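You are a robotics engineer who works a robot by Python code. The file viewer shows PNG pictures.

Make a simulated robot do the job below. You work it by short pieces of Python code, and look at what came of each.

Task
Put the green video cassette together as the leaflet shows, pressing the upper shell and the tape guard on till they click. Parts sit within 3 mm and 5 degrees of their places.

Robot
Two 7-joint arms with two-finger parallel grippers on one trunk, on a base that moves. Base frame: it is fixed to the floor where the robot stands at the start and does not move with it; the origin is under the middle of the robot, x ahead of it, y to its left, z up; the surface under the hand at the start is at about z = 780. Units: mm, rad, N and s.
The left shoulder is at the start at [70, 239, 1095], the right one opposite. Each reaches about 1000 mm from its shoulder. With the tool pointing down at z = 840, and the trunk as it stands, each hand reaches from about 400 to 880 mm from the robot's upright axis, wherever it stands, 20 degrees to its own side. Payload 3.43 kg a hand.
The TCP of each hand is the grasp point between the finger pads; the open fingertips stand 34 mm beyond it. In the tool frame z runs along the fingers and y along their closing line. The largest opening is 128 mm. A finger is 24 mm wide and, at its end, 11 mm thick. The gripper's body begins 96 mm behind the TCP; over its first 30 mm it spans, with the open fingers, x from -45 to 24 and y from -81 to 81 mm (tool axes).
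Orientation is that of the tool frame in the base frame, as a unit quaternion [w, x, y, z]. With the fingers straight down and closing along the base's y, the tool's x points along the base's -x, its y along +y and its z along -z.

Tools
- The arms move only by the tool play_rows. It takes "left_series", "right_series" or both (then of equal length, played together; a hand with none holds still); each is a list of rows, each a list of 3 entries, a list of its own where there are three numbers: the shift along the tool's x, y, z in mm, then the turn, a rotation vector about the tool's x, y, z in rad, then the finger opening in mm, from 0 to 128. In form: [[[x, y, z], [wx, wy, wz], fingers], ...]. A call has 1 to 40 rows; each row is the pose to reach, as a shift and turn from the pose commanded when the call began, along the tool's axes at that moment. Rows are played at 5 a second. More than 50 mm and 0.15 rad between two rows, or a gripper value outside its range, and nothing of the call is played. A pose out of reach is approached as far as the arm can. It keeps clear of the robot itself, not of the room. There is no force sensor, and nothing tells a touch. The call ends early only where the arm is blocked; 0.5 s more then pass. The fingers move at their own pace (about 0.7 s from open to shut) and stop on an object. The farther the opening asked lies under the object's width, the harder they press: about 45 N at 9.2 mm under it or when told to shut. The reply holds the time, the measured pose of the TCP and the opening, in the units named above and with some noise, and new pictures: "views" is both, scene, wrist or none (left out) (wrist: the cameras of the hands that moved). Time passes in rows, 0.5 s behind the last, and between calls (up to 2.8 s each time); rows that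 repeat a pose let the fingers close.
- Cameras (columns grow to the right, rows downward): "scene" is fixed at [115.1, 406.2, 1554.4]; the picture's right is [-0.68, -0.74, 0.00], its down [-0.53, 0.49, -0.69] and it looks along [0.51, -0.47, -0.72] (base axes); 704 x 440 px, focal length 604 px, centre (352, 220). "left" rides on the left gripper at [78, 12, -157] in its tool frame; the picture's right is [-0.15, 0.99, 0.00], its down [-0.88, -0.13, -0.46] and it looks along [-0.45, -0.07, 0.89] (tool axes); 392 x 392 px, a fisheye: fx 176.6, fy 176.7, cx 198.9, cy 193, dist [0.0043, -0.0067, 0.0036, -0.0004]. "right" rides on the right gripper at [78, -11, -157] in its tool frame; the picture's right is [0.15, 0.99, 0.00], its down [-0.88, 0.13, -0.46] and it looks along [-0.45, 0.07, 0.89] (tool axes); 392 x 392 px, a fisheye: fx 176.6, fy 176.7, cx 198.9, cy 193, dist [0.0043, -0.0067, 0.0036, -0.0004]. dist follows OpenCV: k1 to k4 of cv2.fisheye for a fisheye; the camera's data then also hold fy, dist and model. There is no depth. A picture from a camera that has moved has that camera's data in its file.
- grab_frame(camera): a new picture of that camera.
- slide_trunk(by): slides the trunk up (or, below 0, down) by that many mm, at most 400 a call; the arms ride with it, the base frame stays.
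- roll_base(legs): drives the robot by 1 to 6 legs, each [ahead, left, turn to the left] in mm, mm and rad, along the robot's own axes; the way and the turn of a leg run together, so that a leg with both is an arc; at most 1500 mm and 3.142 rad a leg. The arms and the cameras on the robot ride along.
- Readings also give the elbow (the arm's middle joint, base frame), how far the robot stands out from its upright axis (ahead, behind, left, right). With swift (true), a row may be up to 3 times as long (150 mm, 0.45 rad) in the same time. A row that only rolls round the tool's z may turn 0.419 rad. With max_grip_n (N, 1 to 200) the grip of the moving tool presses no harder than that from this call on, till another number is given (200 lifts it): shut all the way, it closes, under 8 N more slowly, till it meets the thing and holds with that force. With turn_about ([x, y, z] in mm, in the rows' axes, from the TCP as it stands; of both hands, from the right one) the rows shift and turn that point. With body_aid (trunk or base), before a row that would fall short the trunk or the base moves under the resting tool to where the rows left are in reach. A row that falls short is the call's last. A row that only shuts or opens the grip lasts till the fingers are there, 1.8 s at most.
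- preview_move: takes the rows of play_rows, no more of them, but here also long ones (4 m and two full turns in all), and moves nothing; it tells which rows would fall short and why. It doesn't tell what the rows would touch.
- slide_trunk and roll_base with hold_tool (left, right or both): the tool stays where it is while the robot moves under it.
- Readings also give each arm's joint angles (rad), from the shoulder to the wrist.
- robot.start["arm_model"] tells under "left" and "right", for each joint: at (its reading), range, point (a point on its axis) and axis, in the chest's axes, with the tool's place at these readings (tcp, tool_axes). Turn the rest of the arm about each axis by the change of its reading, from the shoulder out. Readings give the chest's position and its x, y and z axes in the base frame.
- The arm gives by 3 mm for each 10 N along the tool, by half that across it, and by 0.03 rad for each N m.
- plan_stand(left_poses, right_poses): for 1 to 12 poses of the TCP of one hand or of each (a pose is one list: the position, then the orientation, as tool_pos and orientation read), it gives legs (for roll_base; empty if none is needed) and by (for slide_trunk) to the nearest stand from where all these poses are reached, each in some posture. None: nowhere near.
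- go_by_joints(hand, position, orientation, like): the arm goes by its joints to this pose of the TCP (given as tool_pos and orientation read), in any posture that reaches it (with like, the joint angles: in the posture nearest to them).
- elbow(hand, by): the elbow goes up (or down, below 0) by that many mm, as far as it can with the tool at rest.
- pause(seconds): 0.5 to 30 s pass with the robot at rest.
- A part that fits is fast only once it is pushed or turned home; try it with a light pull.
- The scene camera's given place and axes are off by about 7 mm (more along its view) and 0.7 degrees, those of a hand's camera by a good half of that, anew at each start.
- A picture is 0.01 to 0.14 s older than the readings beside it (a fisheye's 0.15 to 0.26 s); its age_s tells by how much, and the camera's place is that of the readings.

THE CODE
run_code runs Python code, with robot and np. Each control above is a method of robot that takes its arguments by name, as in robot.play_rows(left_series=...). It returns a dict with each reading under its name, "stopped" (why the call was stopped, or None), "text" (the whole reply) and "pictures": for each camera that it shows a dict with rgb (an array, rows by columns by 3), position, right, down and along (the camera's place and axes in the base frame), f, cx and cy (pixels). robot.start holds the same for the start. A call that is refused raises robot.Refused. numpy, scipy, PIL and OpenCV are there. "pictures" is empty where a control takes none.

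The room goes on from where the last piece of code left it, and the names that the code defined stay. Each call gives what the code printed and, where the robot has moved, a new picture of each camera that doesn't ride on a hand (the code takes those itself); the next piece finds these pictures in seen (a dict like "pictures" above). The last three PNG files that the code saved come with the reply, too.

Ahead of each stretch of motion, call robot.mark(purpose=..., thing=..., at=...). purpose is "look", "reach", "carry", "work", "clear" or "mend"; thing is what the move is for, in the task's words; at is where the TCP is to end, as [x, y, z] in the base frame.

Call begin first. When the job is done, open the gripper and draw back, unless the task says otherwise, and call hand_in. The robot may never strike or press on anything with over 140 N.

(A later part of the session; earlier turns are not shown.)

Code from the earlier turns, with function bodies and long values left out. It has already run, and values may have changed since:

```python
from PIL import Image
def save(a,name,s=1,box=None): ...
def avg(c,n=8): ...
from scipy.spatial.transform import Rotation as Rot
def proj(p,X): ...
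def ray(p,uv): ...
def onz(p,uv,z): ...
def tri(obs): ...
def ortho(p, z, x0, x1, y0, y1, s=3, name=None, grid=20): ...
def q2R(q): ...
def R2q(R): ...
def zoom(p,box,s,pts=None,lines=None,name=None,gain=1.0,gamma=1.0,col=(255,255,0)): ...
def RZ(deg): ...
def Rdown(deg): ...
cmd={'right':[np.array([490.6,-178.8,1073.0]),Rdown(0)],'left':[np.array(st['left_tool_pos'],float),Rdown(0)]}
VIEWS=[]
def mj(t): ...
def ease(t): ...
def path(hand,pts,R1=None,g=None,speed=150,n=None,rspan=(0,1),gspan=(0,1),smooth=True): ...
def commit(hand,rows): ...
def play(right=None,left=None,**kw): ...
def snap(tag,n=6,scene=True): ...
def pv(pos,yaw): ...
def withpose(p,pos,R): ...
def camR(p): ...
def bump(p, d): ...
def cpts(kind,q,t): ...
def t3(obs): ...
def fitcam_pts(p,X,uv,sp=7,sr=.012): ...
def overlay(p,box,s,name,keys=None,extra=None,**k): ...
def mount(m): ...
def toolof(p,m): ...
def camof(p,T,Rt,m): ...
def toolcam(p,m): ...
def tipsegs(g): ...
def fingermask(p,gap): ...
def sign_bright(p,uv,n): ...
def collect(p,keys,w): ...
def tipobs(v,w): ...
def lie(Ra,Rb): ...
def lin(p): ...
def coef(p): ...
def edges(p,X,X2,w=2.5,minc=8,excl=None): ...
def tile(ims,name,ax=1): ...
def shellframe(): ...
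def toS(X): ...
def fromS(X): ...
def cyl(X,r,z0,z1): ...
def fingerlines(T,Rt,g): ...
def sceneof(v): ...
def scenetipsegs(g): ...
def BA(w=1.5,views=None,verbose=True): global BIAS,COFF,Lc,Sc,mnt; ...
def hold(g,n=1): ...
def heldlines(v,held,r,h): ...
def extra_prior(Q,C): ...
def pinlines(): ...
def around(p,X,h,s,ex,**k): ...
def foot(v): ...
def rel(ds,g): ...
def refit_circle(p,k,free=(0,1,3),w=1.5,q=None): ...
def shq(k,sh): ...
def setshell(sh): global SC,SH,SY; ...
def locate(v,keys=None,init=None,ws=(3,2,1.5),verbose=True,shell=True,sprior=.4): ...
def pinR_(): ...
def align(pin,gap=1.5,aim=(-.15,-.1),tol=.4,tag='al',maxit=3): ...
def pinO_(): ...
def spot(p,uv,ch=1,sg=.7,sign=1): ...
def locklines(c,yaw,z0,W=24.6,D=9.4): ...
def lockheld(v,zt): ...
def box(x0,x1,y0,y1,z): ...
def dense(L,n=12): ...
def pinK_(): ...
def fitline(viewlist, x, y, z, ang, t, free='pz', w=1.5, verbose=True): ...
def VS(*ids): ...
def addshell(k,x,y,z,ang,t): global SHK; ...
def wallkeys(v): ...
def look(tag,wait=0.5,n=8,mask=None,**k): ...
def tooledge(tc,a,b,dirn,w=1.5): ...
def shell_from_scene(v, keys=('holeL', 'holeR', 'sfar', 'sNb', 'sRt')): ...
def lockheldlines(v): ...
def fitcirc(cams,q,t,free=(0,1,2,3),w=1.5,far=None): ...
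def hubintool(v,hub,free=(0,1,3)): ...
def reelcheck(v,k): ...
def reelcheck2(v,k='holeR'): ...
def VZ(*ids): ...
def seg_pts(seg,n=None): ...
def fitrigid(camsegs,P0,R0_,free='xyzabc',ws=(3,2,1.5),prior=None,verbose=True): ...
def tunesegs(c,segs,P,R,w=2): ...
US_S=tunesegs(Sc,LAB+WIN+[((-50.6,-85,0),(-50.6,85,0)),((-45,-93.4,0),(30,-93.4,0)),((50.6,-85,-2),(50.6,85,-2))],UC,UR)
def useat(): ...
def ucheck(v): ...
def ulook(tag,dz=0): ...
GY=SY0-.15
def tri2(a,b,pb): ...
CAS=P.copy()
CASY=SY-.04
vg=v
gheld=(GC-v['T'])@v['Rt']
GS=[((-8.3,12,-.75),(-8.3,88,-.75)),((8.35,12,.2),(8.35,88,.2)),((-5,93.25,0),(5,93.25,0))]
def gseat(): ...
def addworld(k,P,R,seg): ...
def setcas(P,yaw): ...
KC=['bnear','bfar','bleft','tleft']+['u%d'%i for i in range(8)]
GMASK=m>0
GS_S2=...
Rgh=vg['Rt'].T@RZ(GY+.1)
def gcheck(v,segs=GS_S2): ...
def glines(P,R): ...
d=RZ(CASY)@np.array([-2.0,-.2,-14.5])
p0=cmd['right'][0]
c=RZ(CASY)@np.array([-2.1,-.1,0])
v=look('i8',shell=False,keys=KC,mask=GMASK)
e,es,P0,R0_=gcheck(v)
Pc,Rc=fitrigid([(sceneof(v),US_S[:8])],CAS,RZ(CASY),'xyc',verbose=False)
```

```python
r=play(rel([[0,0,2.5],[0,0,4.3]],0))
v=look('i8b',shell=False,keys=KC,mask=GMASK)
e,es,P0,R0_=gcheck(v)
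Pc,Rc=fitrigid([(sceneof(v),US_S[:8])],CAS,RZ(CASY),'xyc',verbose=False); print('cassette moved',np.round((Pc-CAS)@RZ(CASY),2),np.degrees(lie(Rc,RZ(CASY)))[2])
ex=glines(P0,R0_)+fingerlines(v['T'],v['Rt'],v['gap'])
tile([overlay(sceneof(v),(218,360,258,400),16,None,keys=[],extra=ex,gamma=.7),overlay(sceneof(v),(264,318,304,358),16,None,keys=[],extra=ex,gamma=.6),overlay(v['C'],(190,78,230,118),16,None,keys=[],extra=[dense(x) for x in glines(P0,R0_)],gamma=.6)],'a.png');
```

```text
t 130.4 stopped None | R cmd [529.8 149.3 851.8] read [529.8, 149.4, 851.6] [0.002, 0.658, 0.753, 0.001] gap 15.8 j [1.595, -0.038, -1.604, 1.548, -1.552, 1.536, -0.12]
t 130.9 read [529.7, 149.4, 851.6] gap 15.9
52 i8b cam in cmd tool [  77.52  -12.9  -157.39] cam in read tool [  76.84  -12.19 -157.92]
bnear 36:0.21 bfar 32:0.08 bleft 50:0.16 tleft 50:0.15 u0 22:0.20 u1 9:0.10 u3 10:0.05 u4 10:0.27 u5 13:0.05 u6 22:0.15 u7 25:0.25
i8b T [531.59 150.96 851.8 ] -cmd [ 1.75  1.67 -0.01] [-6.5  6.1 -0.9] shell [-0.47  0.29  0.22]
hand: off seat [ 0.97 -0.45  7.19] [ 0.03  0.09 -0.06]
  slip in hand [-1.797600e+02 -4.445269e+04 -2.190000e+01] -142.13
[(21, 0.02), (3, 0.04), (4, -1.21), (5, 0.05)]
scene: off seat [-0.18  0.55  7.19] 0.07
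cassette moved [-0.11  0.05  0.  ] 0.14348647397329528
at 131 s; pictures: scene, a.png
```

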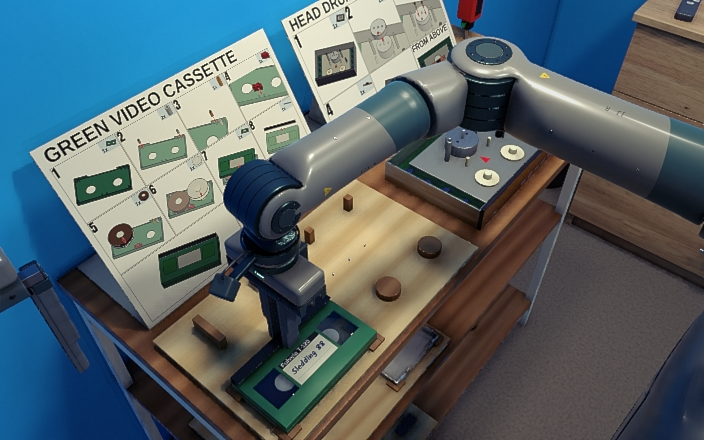

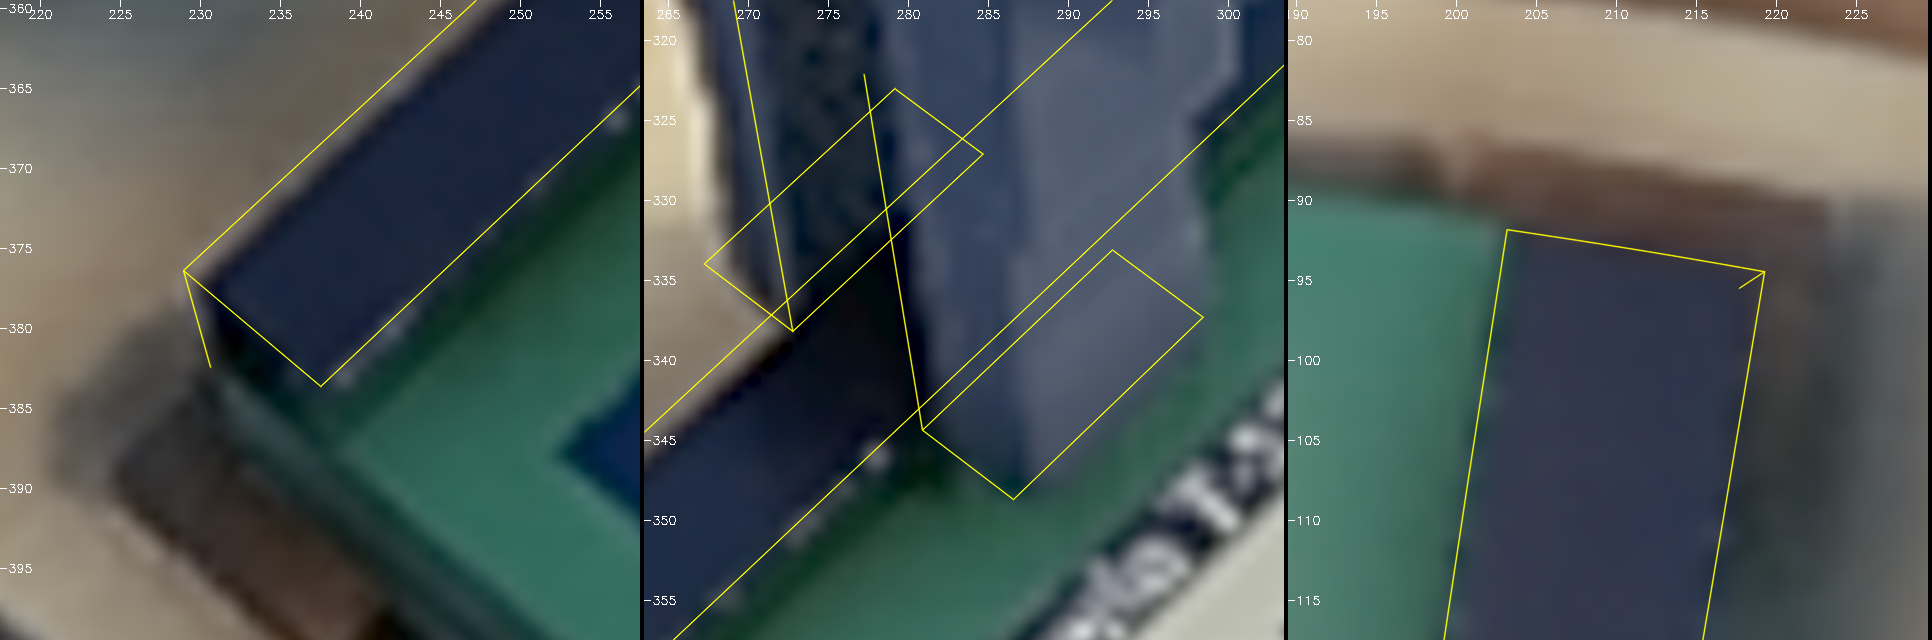

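```python
v=VIEWS[-1]
print(v.keys(), v['T'])
save(v['R']['rgb'].astype(np.uint8),'a.png',2.5)
S=sceneof(v)
u=proj(S,CAS).round(); print(u)
zoom(S,(u[0]-75,u[1]-70,u[0]+75,u[1]+50),7,name='b.png',gamma=0.8)
```

```text
dict_keys(['tag', 'R', 'cmd', 'read', 'S', 'gap', 'use', 'C', 'T', 'Rt', 'SH']) [531.58806824 150.96171194 851.79856678]
[306. 355.]
at 131 s; pictures: a.png, b.png
```

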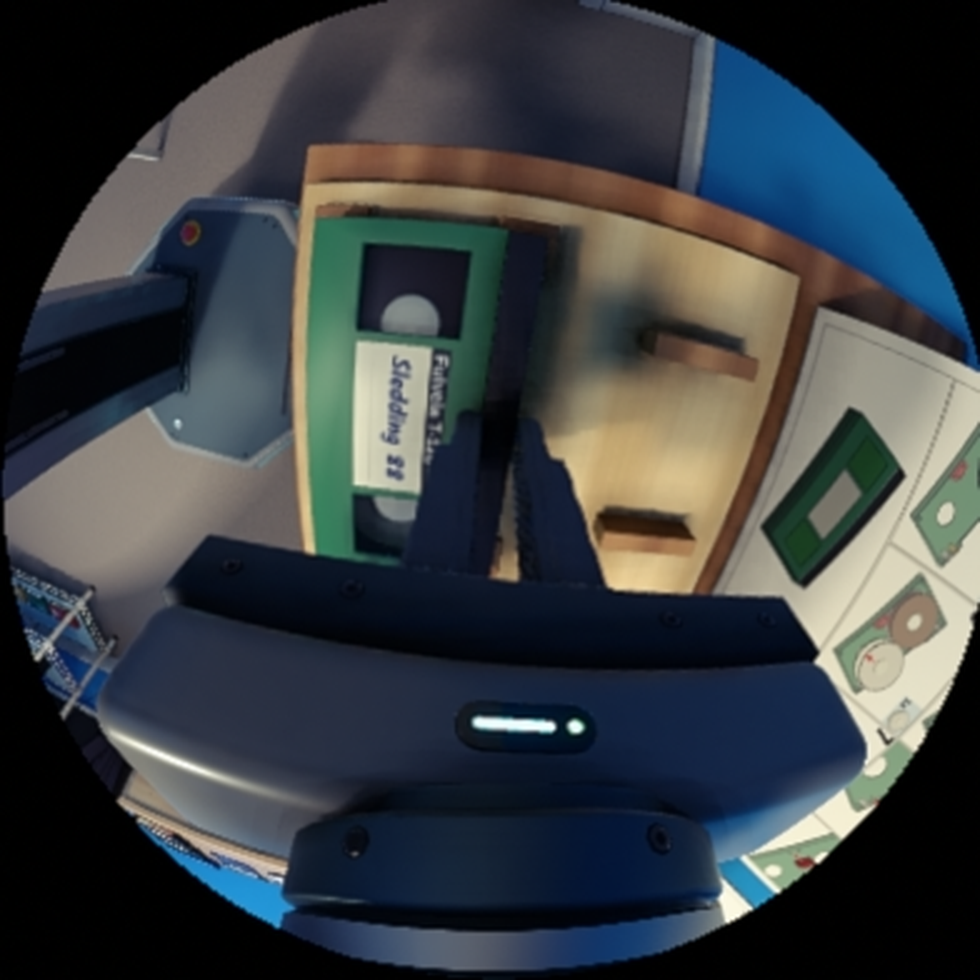

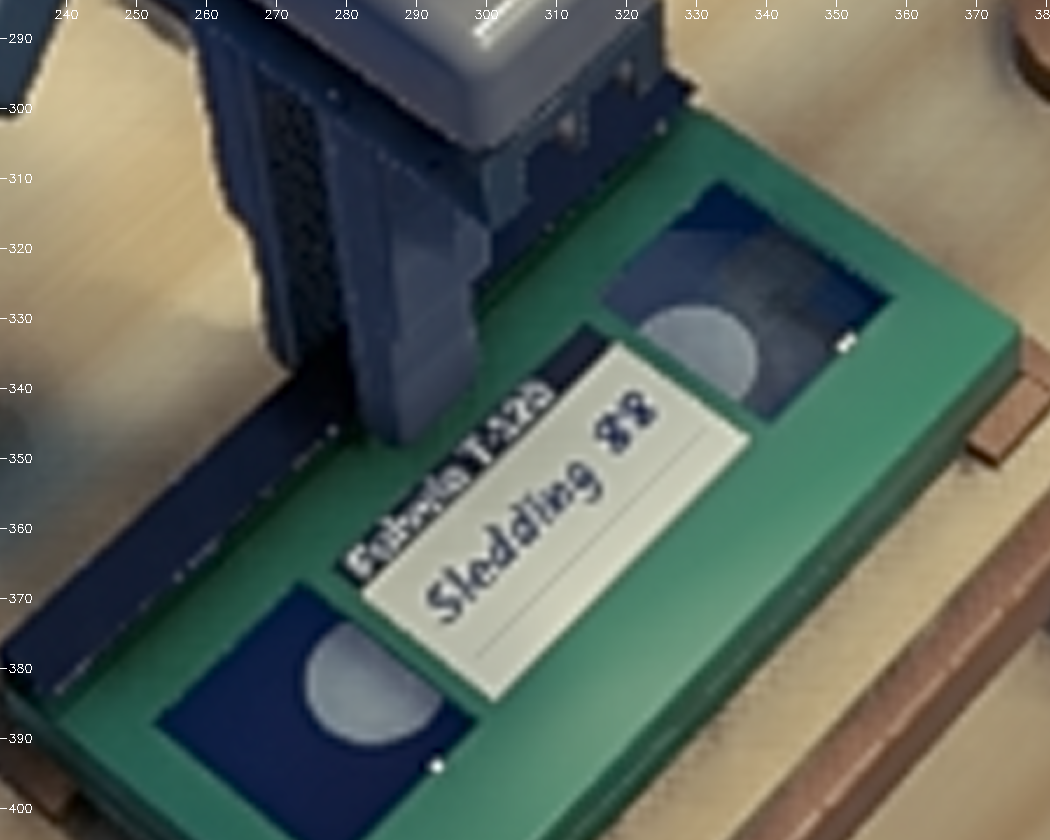

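```python
d=RZ(CASY)@np.array([-0.4,0,-0.8])
robot.mark(purpose='carry',thing='tape guard',at=[float(x) for x in cmd['right'][0]+d])
r=play(rel([d,d],0)+rel([d,d,d],20))
v=look('guard released',shell=False,keys=KC,mask=GMASK)
print(v['T'])
save(v['R']['rgb'].astype(np.uint8),'a.png',2.5)
S=sceneof(v)
zoom(S,(u[0]-95,u[1]-75,u[0]+55,u[1]+55),7,name='b.png',gamma=0.8)
overlay(S,(u[0]-95,u[1]-75,u[0]+55,u[1]+55),7,'c.png',keys=[],extra=glines(gseat(),RZ(CASY)),gamma=0.7)
```

```text
t 132.2 stopped None | R cmd [529.4 149.2 851. ] read [530.0, 147.8, 850.9] [0.002, 0.658, 0.753, 0.002] gap 19.0 j [1.595, -0.037, -1.604, 1.552, -1.553, 1.534, -0.115]
t 132.7 read [530.0, 147.8, 850.9] gap 19.0
53 guard released cam in cmd tool [  76.74  -13.41 -158.39] cam in read tool [  78.13  -13.15 -158.61]
bnear 36:0.20 bfar 32:0.05 bleft 50:0.15 tleft 50:0.15 u0 22:0.14 u1 9:0.09 u3 10:0.10 u4 10:0.26 u5 13:0.05 u6 22:0.20 u7 25:0.24
guard released T [530.96 150.73 851.81] -cmd [1.52 1.49 0.81] [-5.   4.7 -2.2] shell [-0.47  0.29  0.22]
[530.96151729 150.728506   851.81409076]
at 133 s; pictures: scene, a.png, b.png, c.png
```

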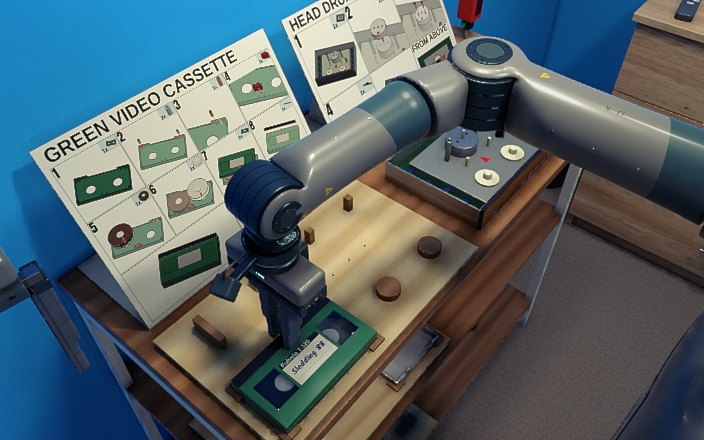

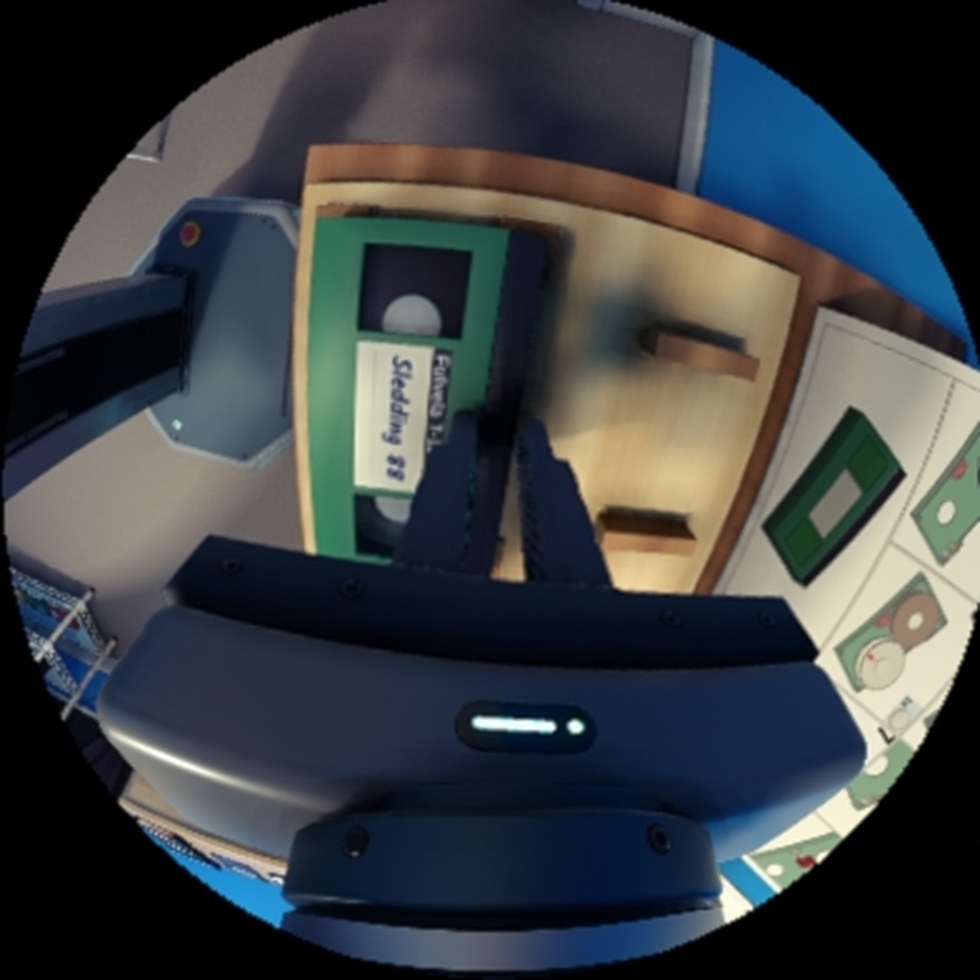

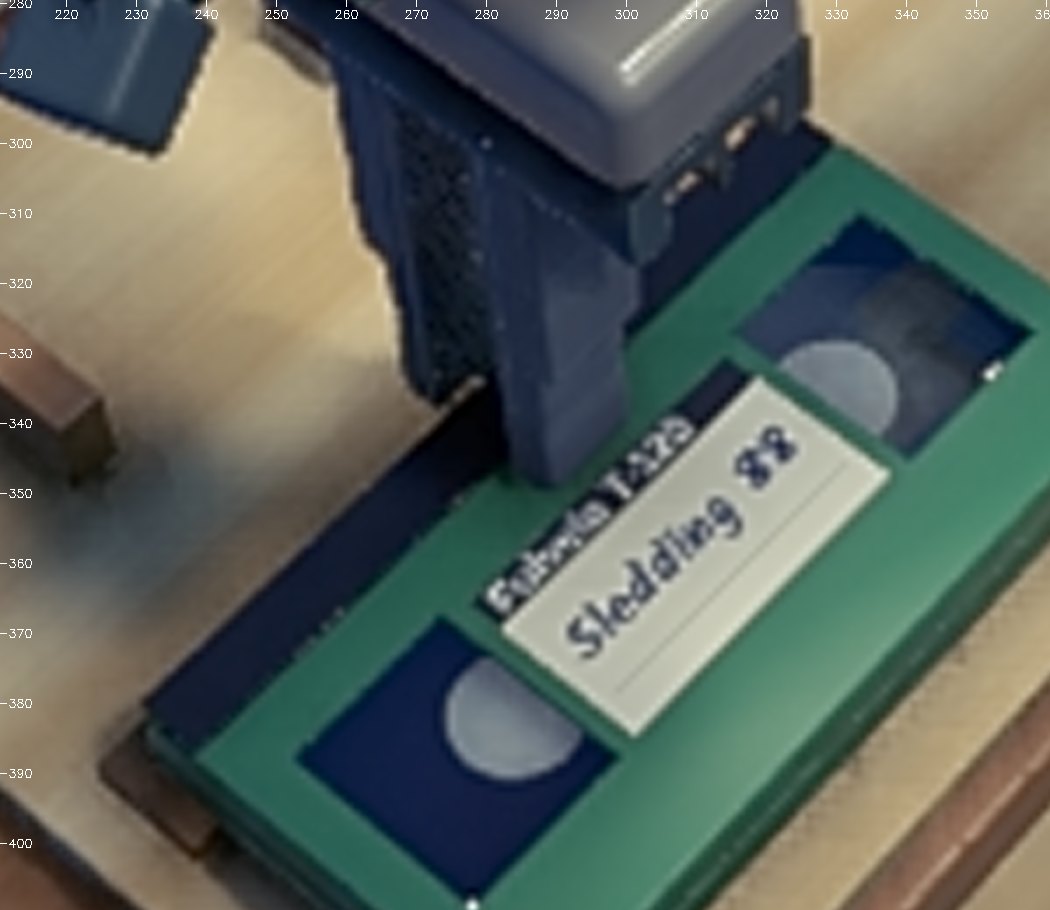

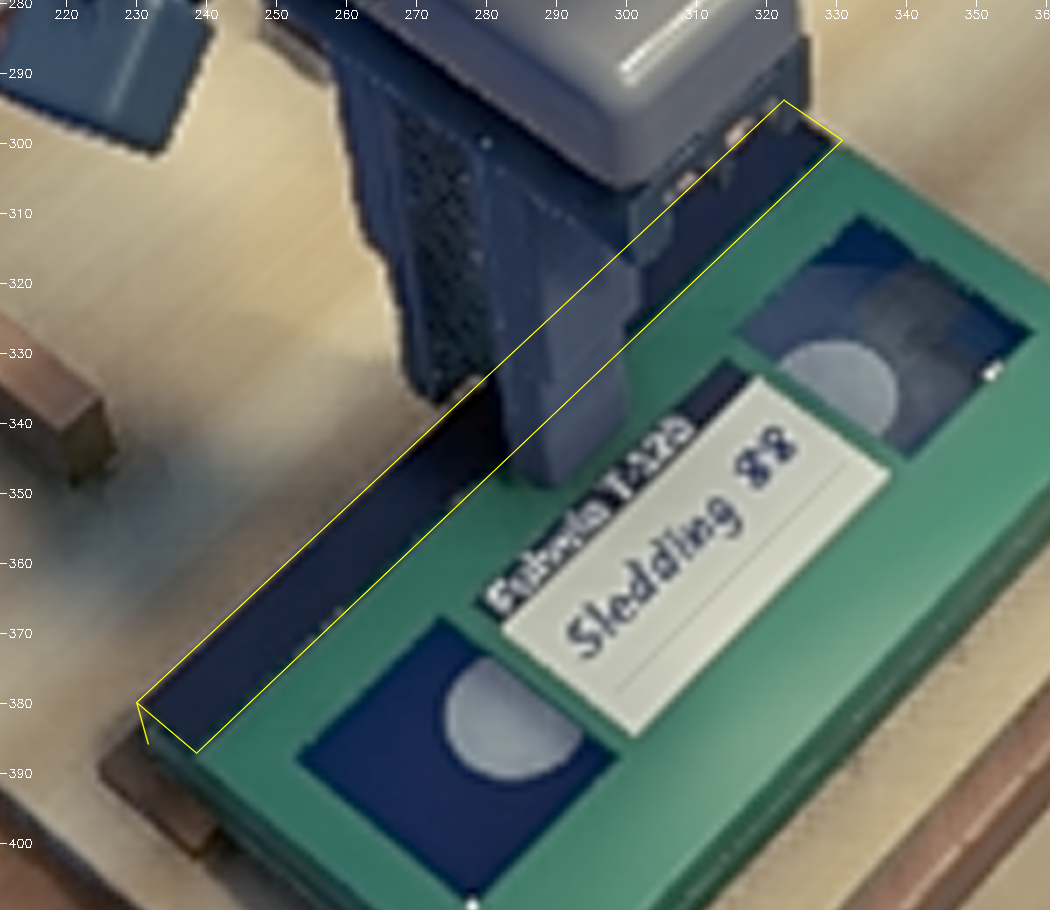

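```python
S=sceneof(v)
for dof in ('xyc','xyzc'):
    Ps,Rs=fitrigid([(S,GS_S2)],gseat(),RZ(CASY),dof,ws=(2,1.5)); print(dof,'scene: off seat',np.round((Ps-gseat())@RZ(CASY),2),np.round(np.degrees(lie(Rs,RZ(CASY)))[2],2))
ex=glines(gseat(),RZ(CASY))
e1=gseat()+RZ(CASY)@np.array([0,90,0]); e2=gseat()+RZ(CASY)@np.array([0,-88,0])
c=v['C']
tile([tile([around(S,e1,14,18,[],gamma=0.6),around(S,e2,14,18,[],gamma=0.6)],None),tile([around(S,e1,14,18,ex,gamma=0.6),around(S,e2,14,18,ex,gamma=0.6)],None)],'a.png',0)
tile([around(c,e1,22,12,[],gamma=0.6),around(c,e1,22,12,ex,gamma=0.6)],'b.png')
print((v['T']-CAS)@RZ(CASY))
```

```text
[(21, 0.0), (20, 0.02), (20, 0.0), (4, -0.01)]
xyc scene: off seat [0.07 0.26 0.  ] 0.17
[(21, -0.04), (20, 0.04), (19, -0.02), (4, -0.01)]
xyzc scene: off seat [-2.51  3.02  5.04] 0.19
[44.7211126  -0.43717054 37.57777861]
at 133 s; pictures: a.png, b.png
```

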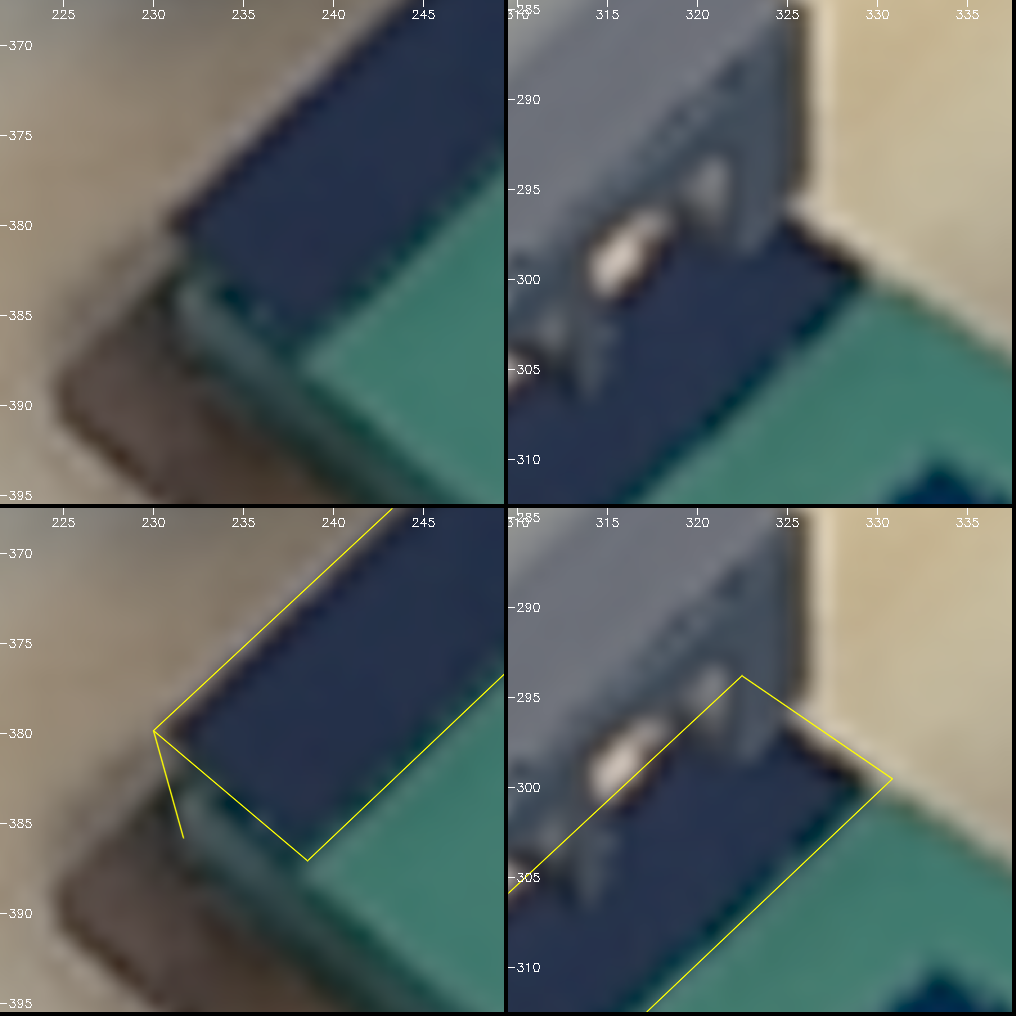

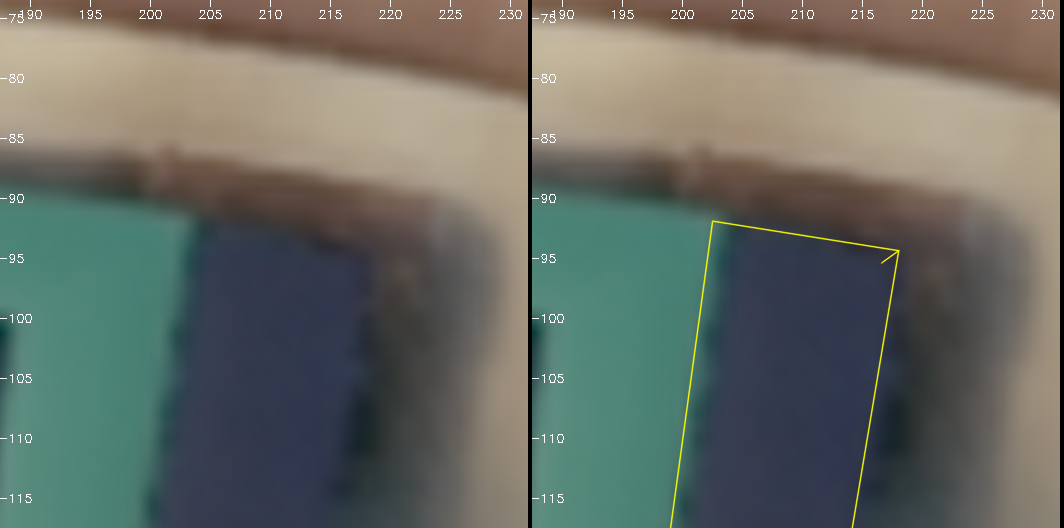

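```python
ex_=RZ(CASY)@np.array([1.,0,0]); Z=np.array([0,0,1.])
p0=cmd['right'][0].copy()
end=p0+4.1*ex_-13.5*Z
robot.mark(purpose='work',thing='tape guard',at=[float(x) for x in p0+4.1*ex_])
rows=rel([0.3*ex_+4*Z],20)+rel([2.5*ex_+6*Z],17)+rel([4.1*ex_+6*Z,4.1*ex_+5.5*Z,4.1*ex_+4.5*Z,4.1*ex_+3*Z],0)
r=play(rows)
v=look('over guard',wait=0,shell=False,keys=KC,mask=GMASK)
print((v['T']-CAS)@RZ(CASY))
S=sceneof(v)
zoom(S,(u[0]-95,u[1]-75,u[0]+55,u[1]+55),7,name='b.png',gamma=0.8)
overlay(v['C'],(150,120,260,230),9,'a.png',keys=[],extra=glines(gseat(),RZ(CASY)),gamma=0.6)
```

```text
t 134.3 stopped None | R cmd [533.5 149.8 854. ] read [533.0, 149.5, 853.0] [0.001, 0.658, 0.753, -0.001] gap 0.1 j [1.599, -0.042, -1.602, 1.536, -1.546, 1.539, -0.129]
54 over guard cam in cmd tool [  78.    -12.09 -157.69] cam in read tool [  77.74  -11.86 -158.92]
bnear 36:0.26 bfar 32:0.10 bleft 50:0.20 tleft 50:0.15 u0 22:0.10 u1 9:0.05 u2 8:0.47 u3 10:0.05 u4 10:0.17 u5 13:0.05 u6 22:0.15 u7 25:0.25
over guard T [533.46 151.06 854.48] -cmd [-0.04  1.25  0.47] [-6.9  6.4 -2.6] shell [-0.47  0.29  0.22]
[47.24564537 -0.45671283 40.24493842]
at 134 s; pictures: scene, b.png, a.png
```

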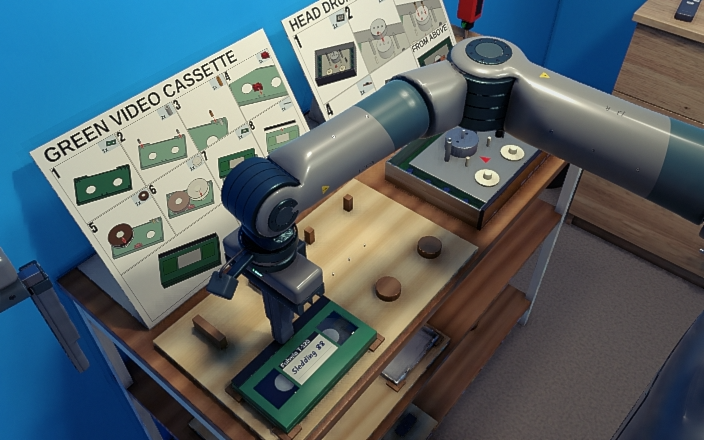

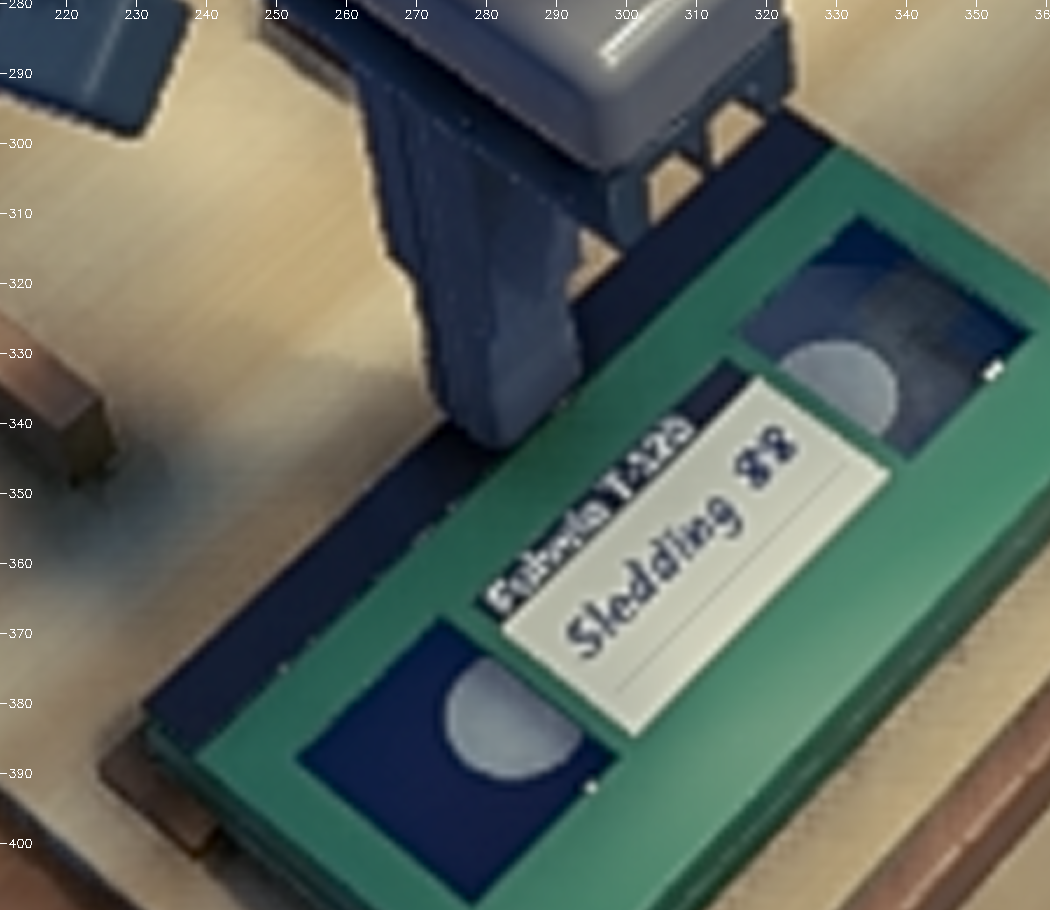

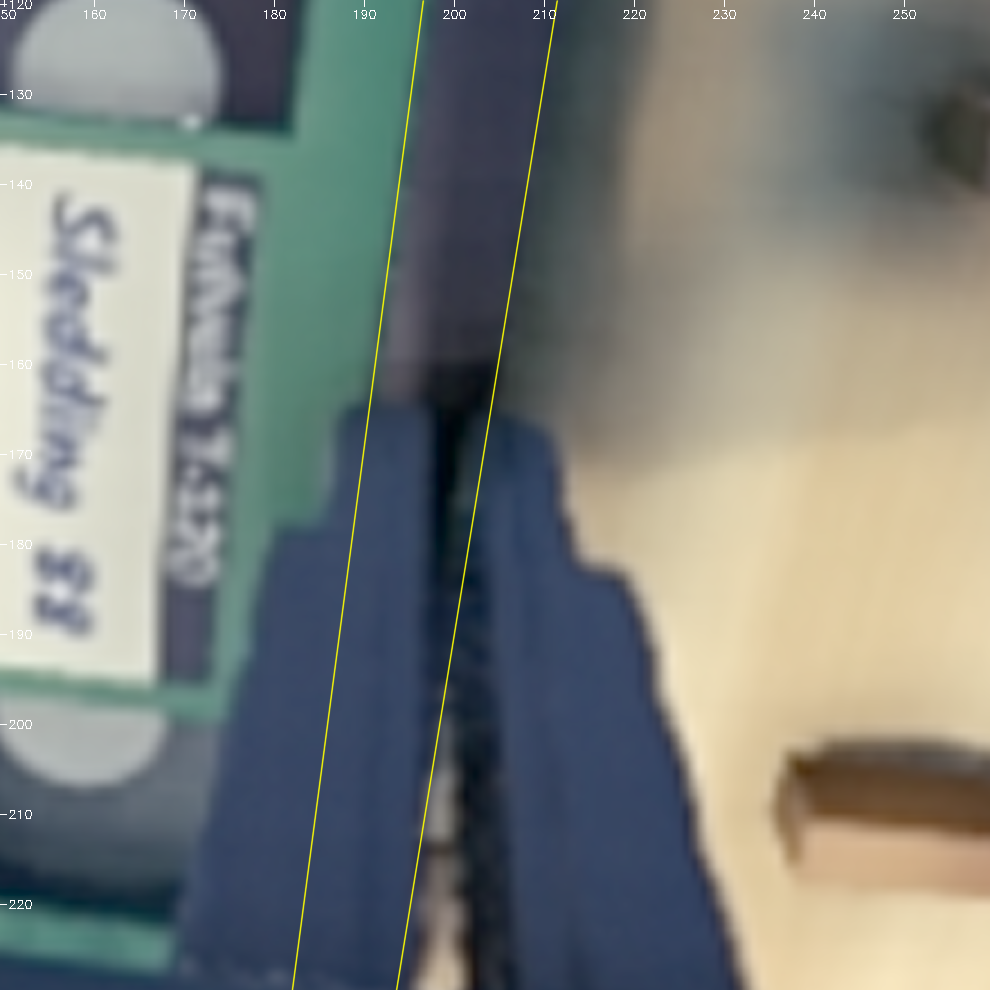

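```python
p0=cmd['right'][0].copy()
robot.mark(purpose='work',thing='tape guard',at=[float(x) for x in p0+1.5*ex_-3*Z])
rows=rel([1.5*ex_-1*Z,1.5*ex_-3*Z,1.5*ex_-7*Z,1.5*ex_-11*Z,1.5*ex_-14.5*Z,1.5*ex_-16.5*Z,1.5*ex_-16.5*Z],0)
r=play(rows)
v=look('guard pressed',wait=0,shell=False,keys=KC,mask=GMASK)
print((v['T']-CAS)@RZ(CASY))
S=sceneof(v)
zoom(S,(u[0]-95,u[1]-75,u[0]+55,u[1]+55),7,name='b.png',gamma=0.8)
overlay(v['C'],(150,80,260,200),8,'a.png',keys=[],extra=glines(gseat(),RZ(CASY)),gamma=0.6)
Ps,Rs=fitrigid([(S,GS_S2)],gseat(),RZ(CASY),'xyc',ws=(2,1.5)); print('scene: off seat',np.round((Ps-gseat())@RZ(CASY),2),np.round(np.degrees(lie(Rs,RZ(CASY)))[2],2))
tile([tile([around(S,e1,14,18,[],gamma=0.6),around(S,e2,14,18,[],gamma=0.6)],None),tile([around(S,e1,14,18,ex,gamma=0.6),around(S,e2,14,18,ex,gamma=0.6)],None)],'c.png',0)
```

```text
t 135.8 stopped None | R cmd [535.  150.  837.5] read [532.3, 149.6, 849.7] [0.002, 0.658, 0.753, 0.0] gap 0.1 j [1.59, -0.047, -1.606, 1.52, -1.552, 1.538, -0.14]
55 guard pressed cam in cmd tool [  77.66  -14.04 -170.89] cam in read tool [  77.18  -11.18 -158.96]
bleft 7:0.27 u1 8:0.32 u2 4:0.58 u4 10:0.11 u6 22:0.10 u7 22:0.21
guard pressed T [533.01 147.84 834.79] -cmd [-1.98 -2.17 -2.71] [-4.5 -0.7 -0.5] shell [-0.47  0.29  0.22]
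[46.3564777  -3.57817395 20.55850168]
[(21, 0.2), (21, -0.0), (20, -0.22), (5, 0.03)]
scene: off seat [-0.21  1.29  0.  ] 0.2
at 136 s; pictures: scene, b.png, a.png, c.png
```

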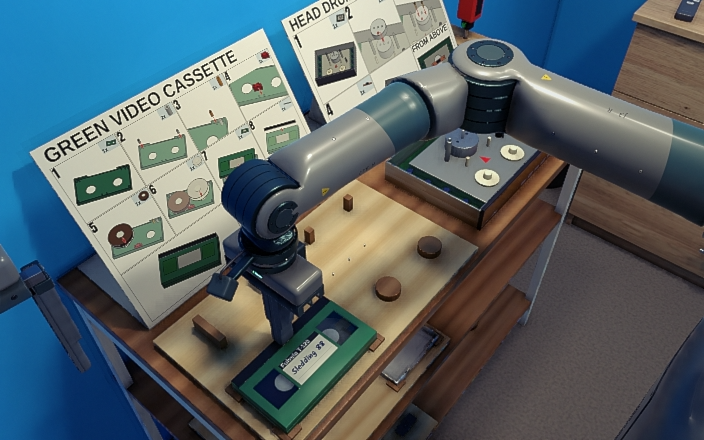

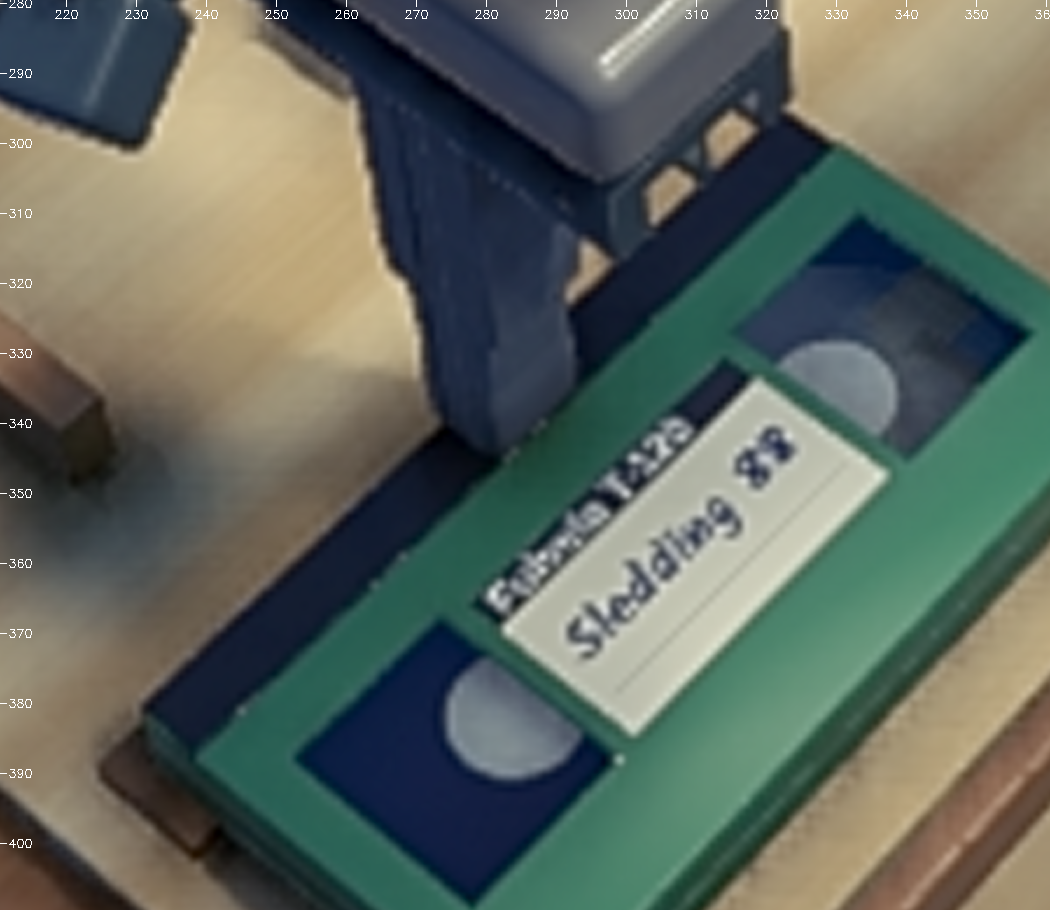

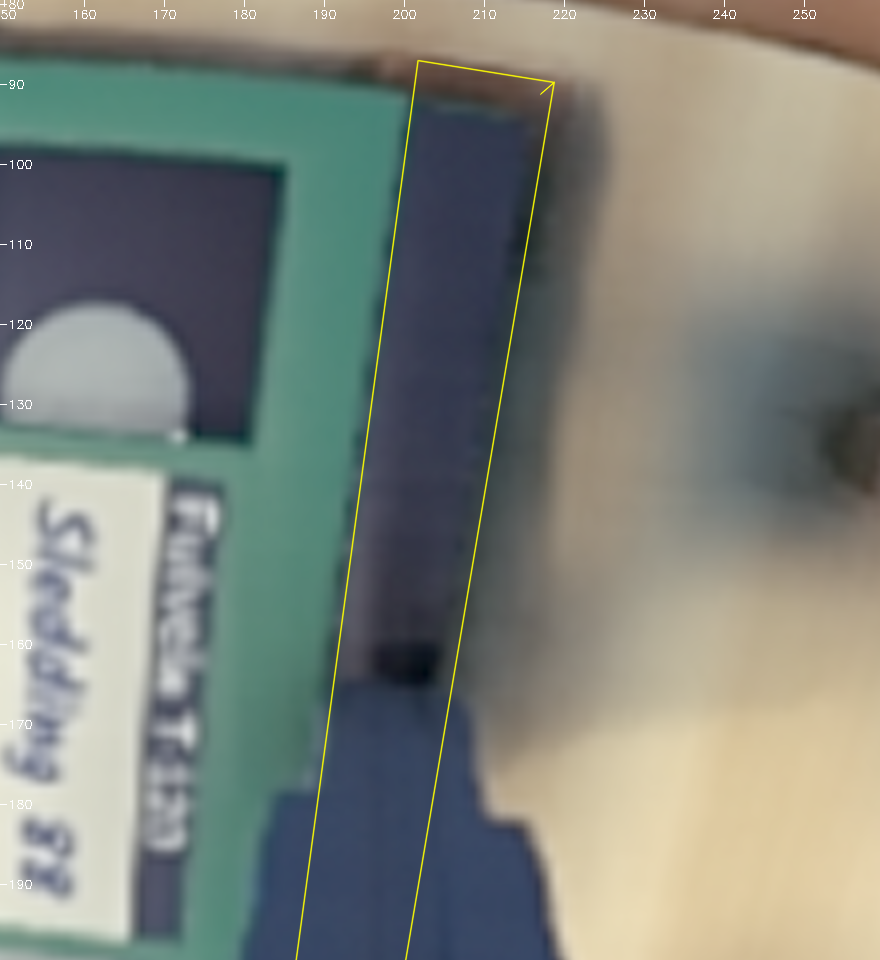

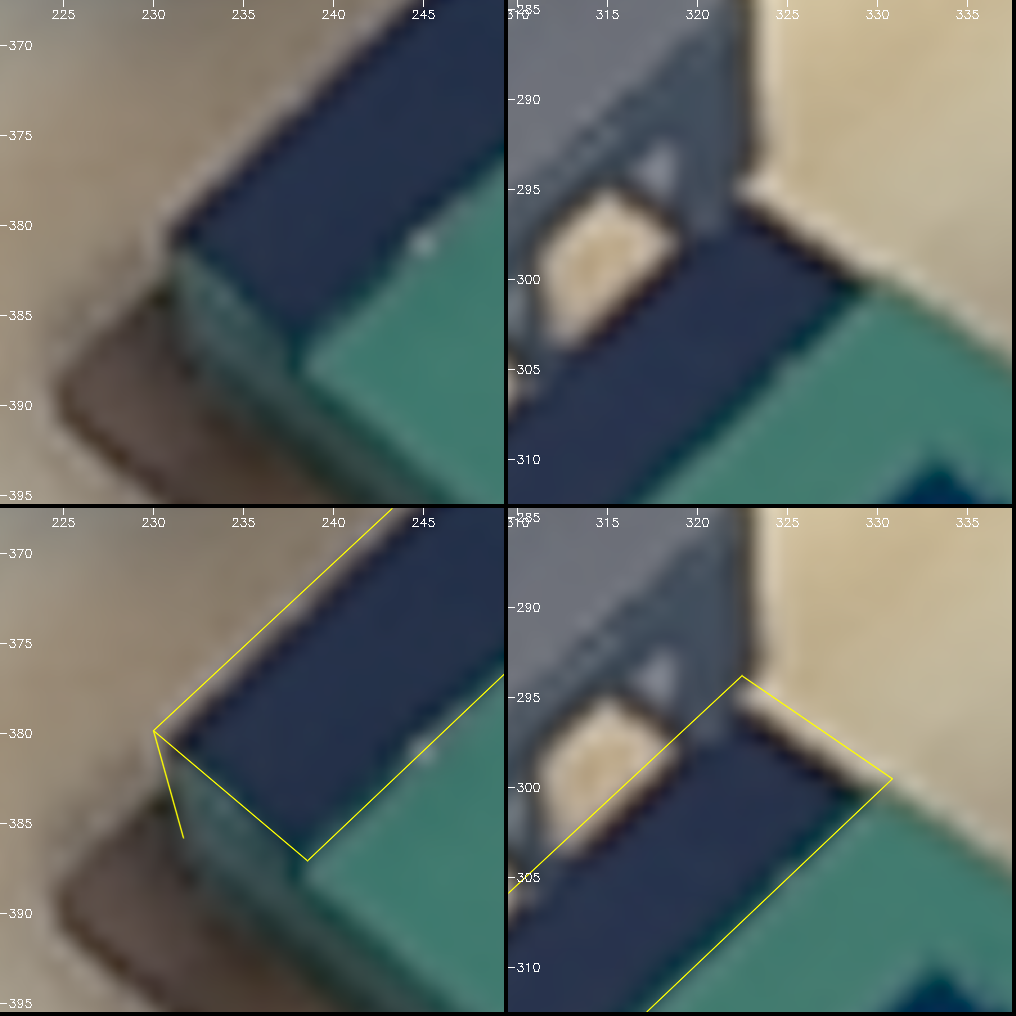

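```python
print(GS_S2)
v2=snap('pressed2',16)
A=sceneof(VIEWS[54]); B=sceneof(v2)
def dif(A,B,box,s,g=4):
    d=dict(A); d['rgb']=np.clip(128+g*(B['rgb'].astype(float)-A['rgb'].astype(float)),0,255); return zoom(d,box,s)
box=(215,280,385,435)
Image.fromarray(dif(A,B,box,6)).save('a.png')
tile([zoom(A,(222,365,257,400),14,gamma=0.6),zoom(B,(222,365,257,400),14,gamma=0.6)],'b.png')
```

```text
[((8.35, 25, 0.2), (8.35, 88, 0.2)), ((-8.3, -88, -0.75), (-8.3, -25, -0.75)), ((-8.3, 25, -0.75), (-8.3, 85, -0.75)), ((-6, -93.25, 0), (2, -93.25, 0))]
56 pressed2 cam in cmd tool [  77.66  -14.04 -170.89] cam in read tool [  77.18  -11.18 -158.96]
at 136 s; pictures: a.png, b.png
```

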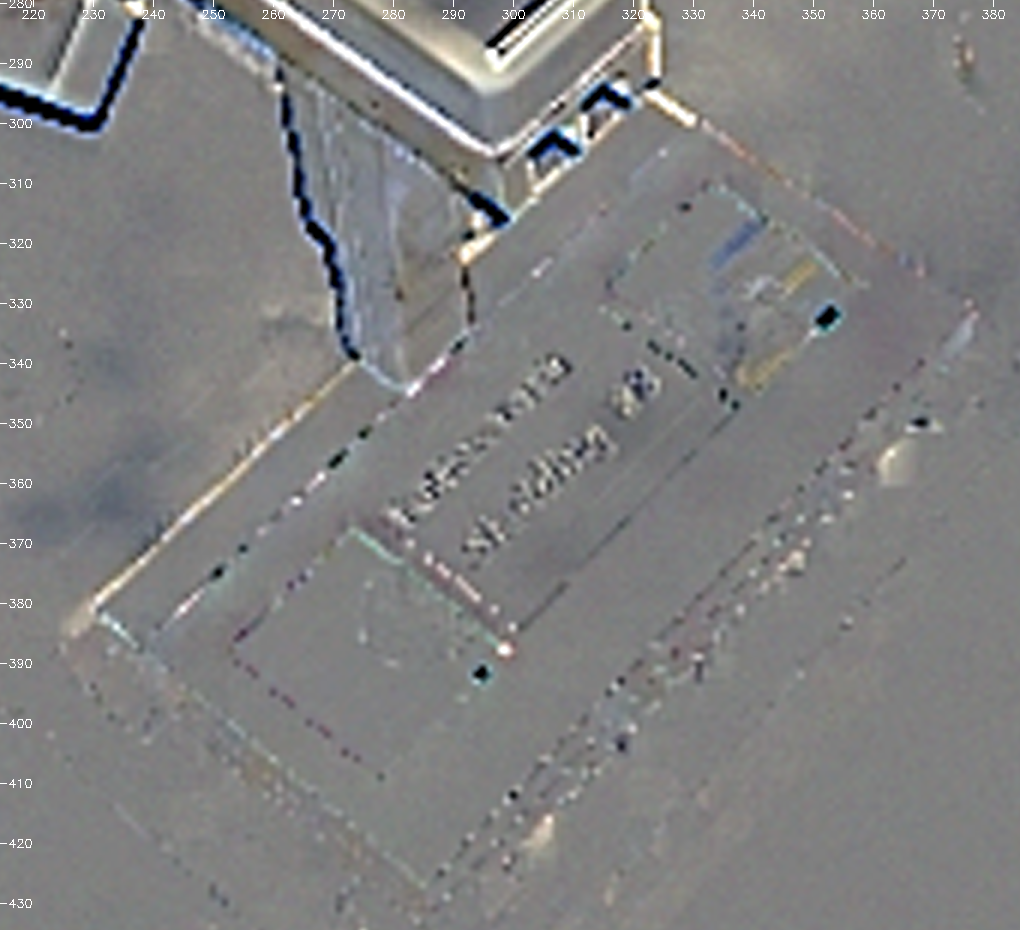

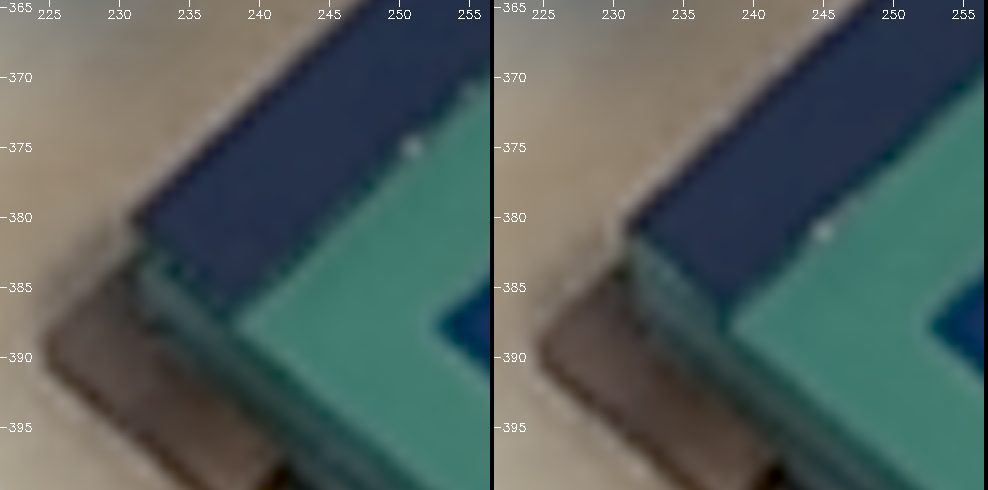

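```python
p0=cmd['right'][0].copy(); print((p0-CAS)@RZ(CASY))
def cw(x,z): 
    q=(p0-CAS)@RZ(CASY); p=CAS+RZ(CASY)@np.array([x,q[1],0]); p[2]=z; return p
robot.mark(purpose='reach',thing='tape guard',at=[float(x) for x in cw(66.5,842)])
W=[cw(48.6,845),cw(48.6,853),cw(52,856),cw(61,856),cw(66.5,853),cw(66.8,846),cw(66.5,842)]
r=play(rel([w-p0 for w in W],0))
v=look('beside guard',wait=0.5,shell=False,keys=KC,mask=GMASK)
print((v['T']-CAS)@RZ(CASY))
S=sceneof(v)
Ps,Rs=fitrigid([(S,GS_S2)],gseat(),RZ(CASY),'xyc',ws=(2,1.5)); print('scene: off seat',np.round((Ps-gseat())@RZ(CASY),2),np.round(np.degrees(lie(Rs,RZ(CASY)))[2],2))
overlay(v['C'],(130,80,250,200),8,'a.png',keys=[],extra=glines(gseat(),RZ(CASY)),gamma=0.6)
Image.fromarray(dif(A,S,box,6)).save('b.png')
tile([zoom(q,(222,365,252,400),11,gamma=0.6) for q in (A,B,S)],'c.png')
```

```text
[48.61358859 -1.70218803 23.27204455]
t 137.7 stopped None | R cmd [552.7 152.5 842. ] read [551.4, 151.4, 840.5] [0.001, 0.658, 0.753, -0.001] gap 0.1 j [1.58, -0.054, -1.614, 1.461, -1.562, 1.529, -0.19]
t 138.2 read [551.5, 151.3, 840.3] gap 0.1
57 beside guard cam in cmd tool [  77.9   -12.61 -155.7 ] cam in read tool [  78.41  -11.56 -157.62]
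bnear 34:0.23 bfar 31:0.11 bleft 50:0.15 tleft 50:0.20 u0 22:0.09 u1 9:0.08 u2 9:0.32 u3 10:0.04 u4 10:0.13 u5 13:0.06 u6 22:0.13 u7 25:0.24
beside guard T [553.13 153.54 840.02] -cmd [ 0.42  1.07 -1.98] [-6.2  5.  -2.9] shell [-0.47  0.29  0.22]
[67.06695428 -0.69931318 25.78312602]
[(20, 0.2), (21, -0.0), (20, -0.15), (5, 0.0)]
scene: off seat [0.49 1.23 0.  ] 0.36
at 138 s; pictures: scene, a.png, b.png, c.png
```

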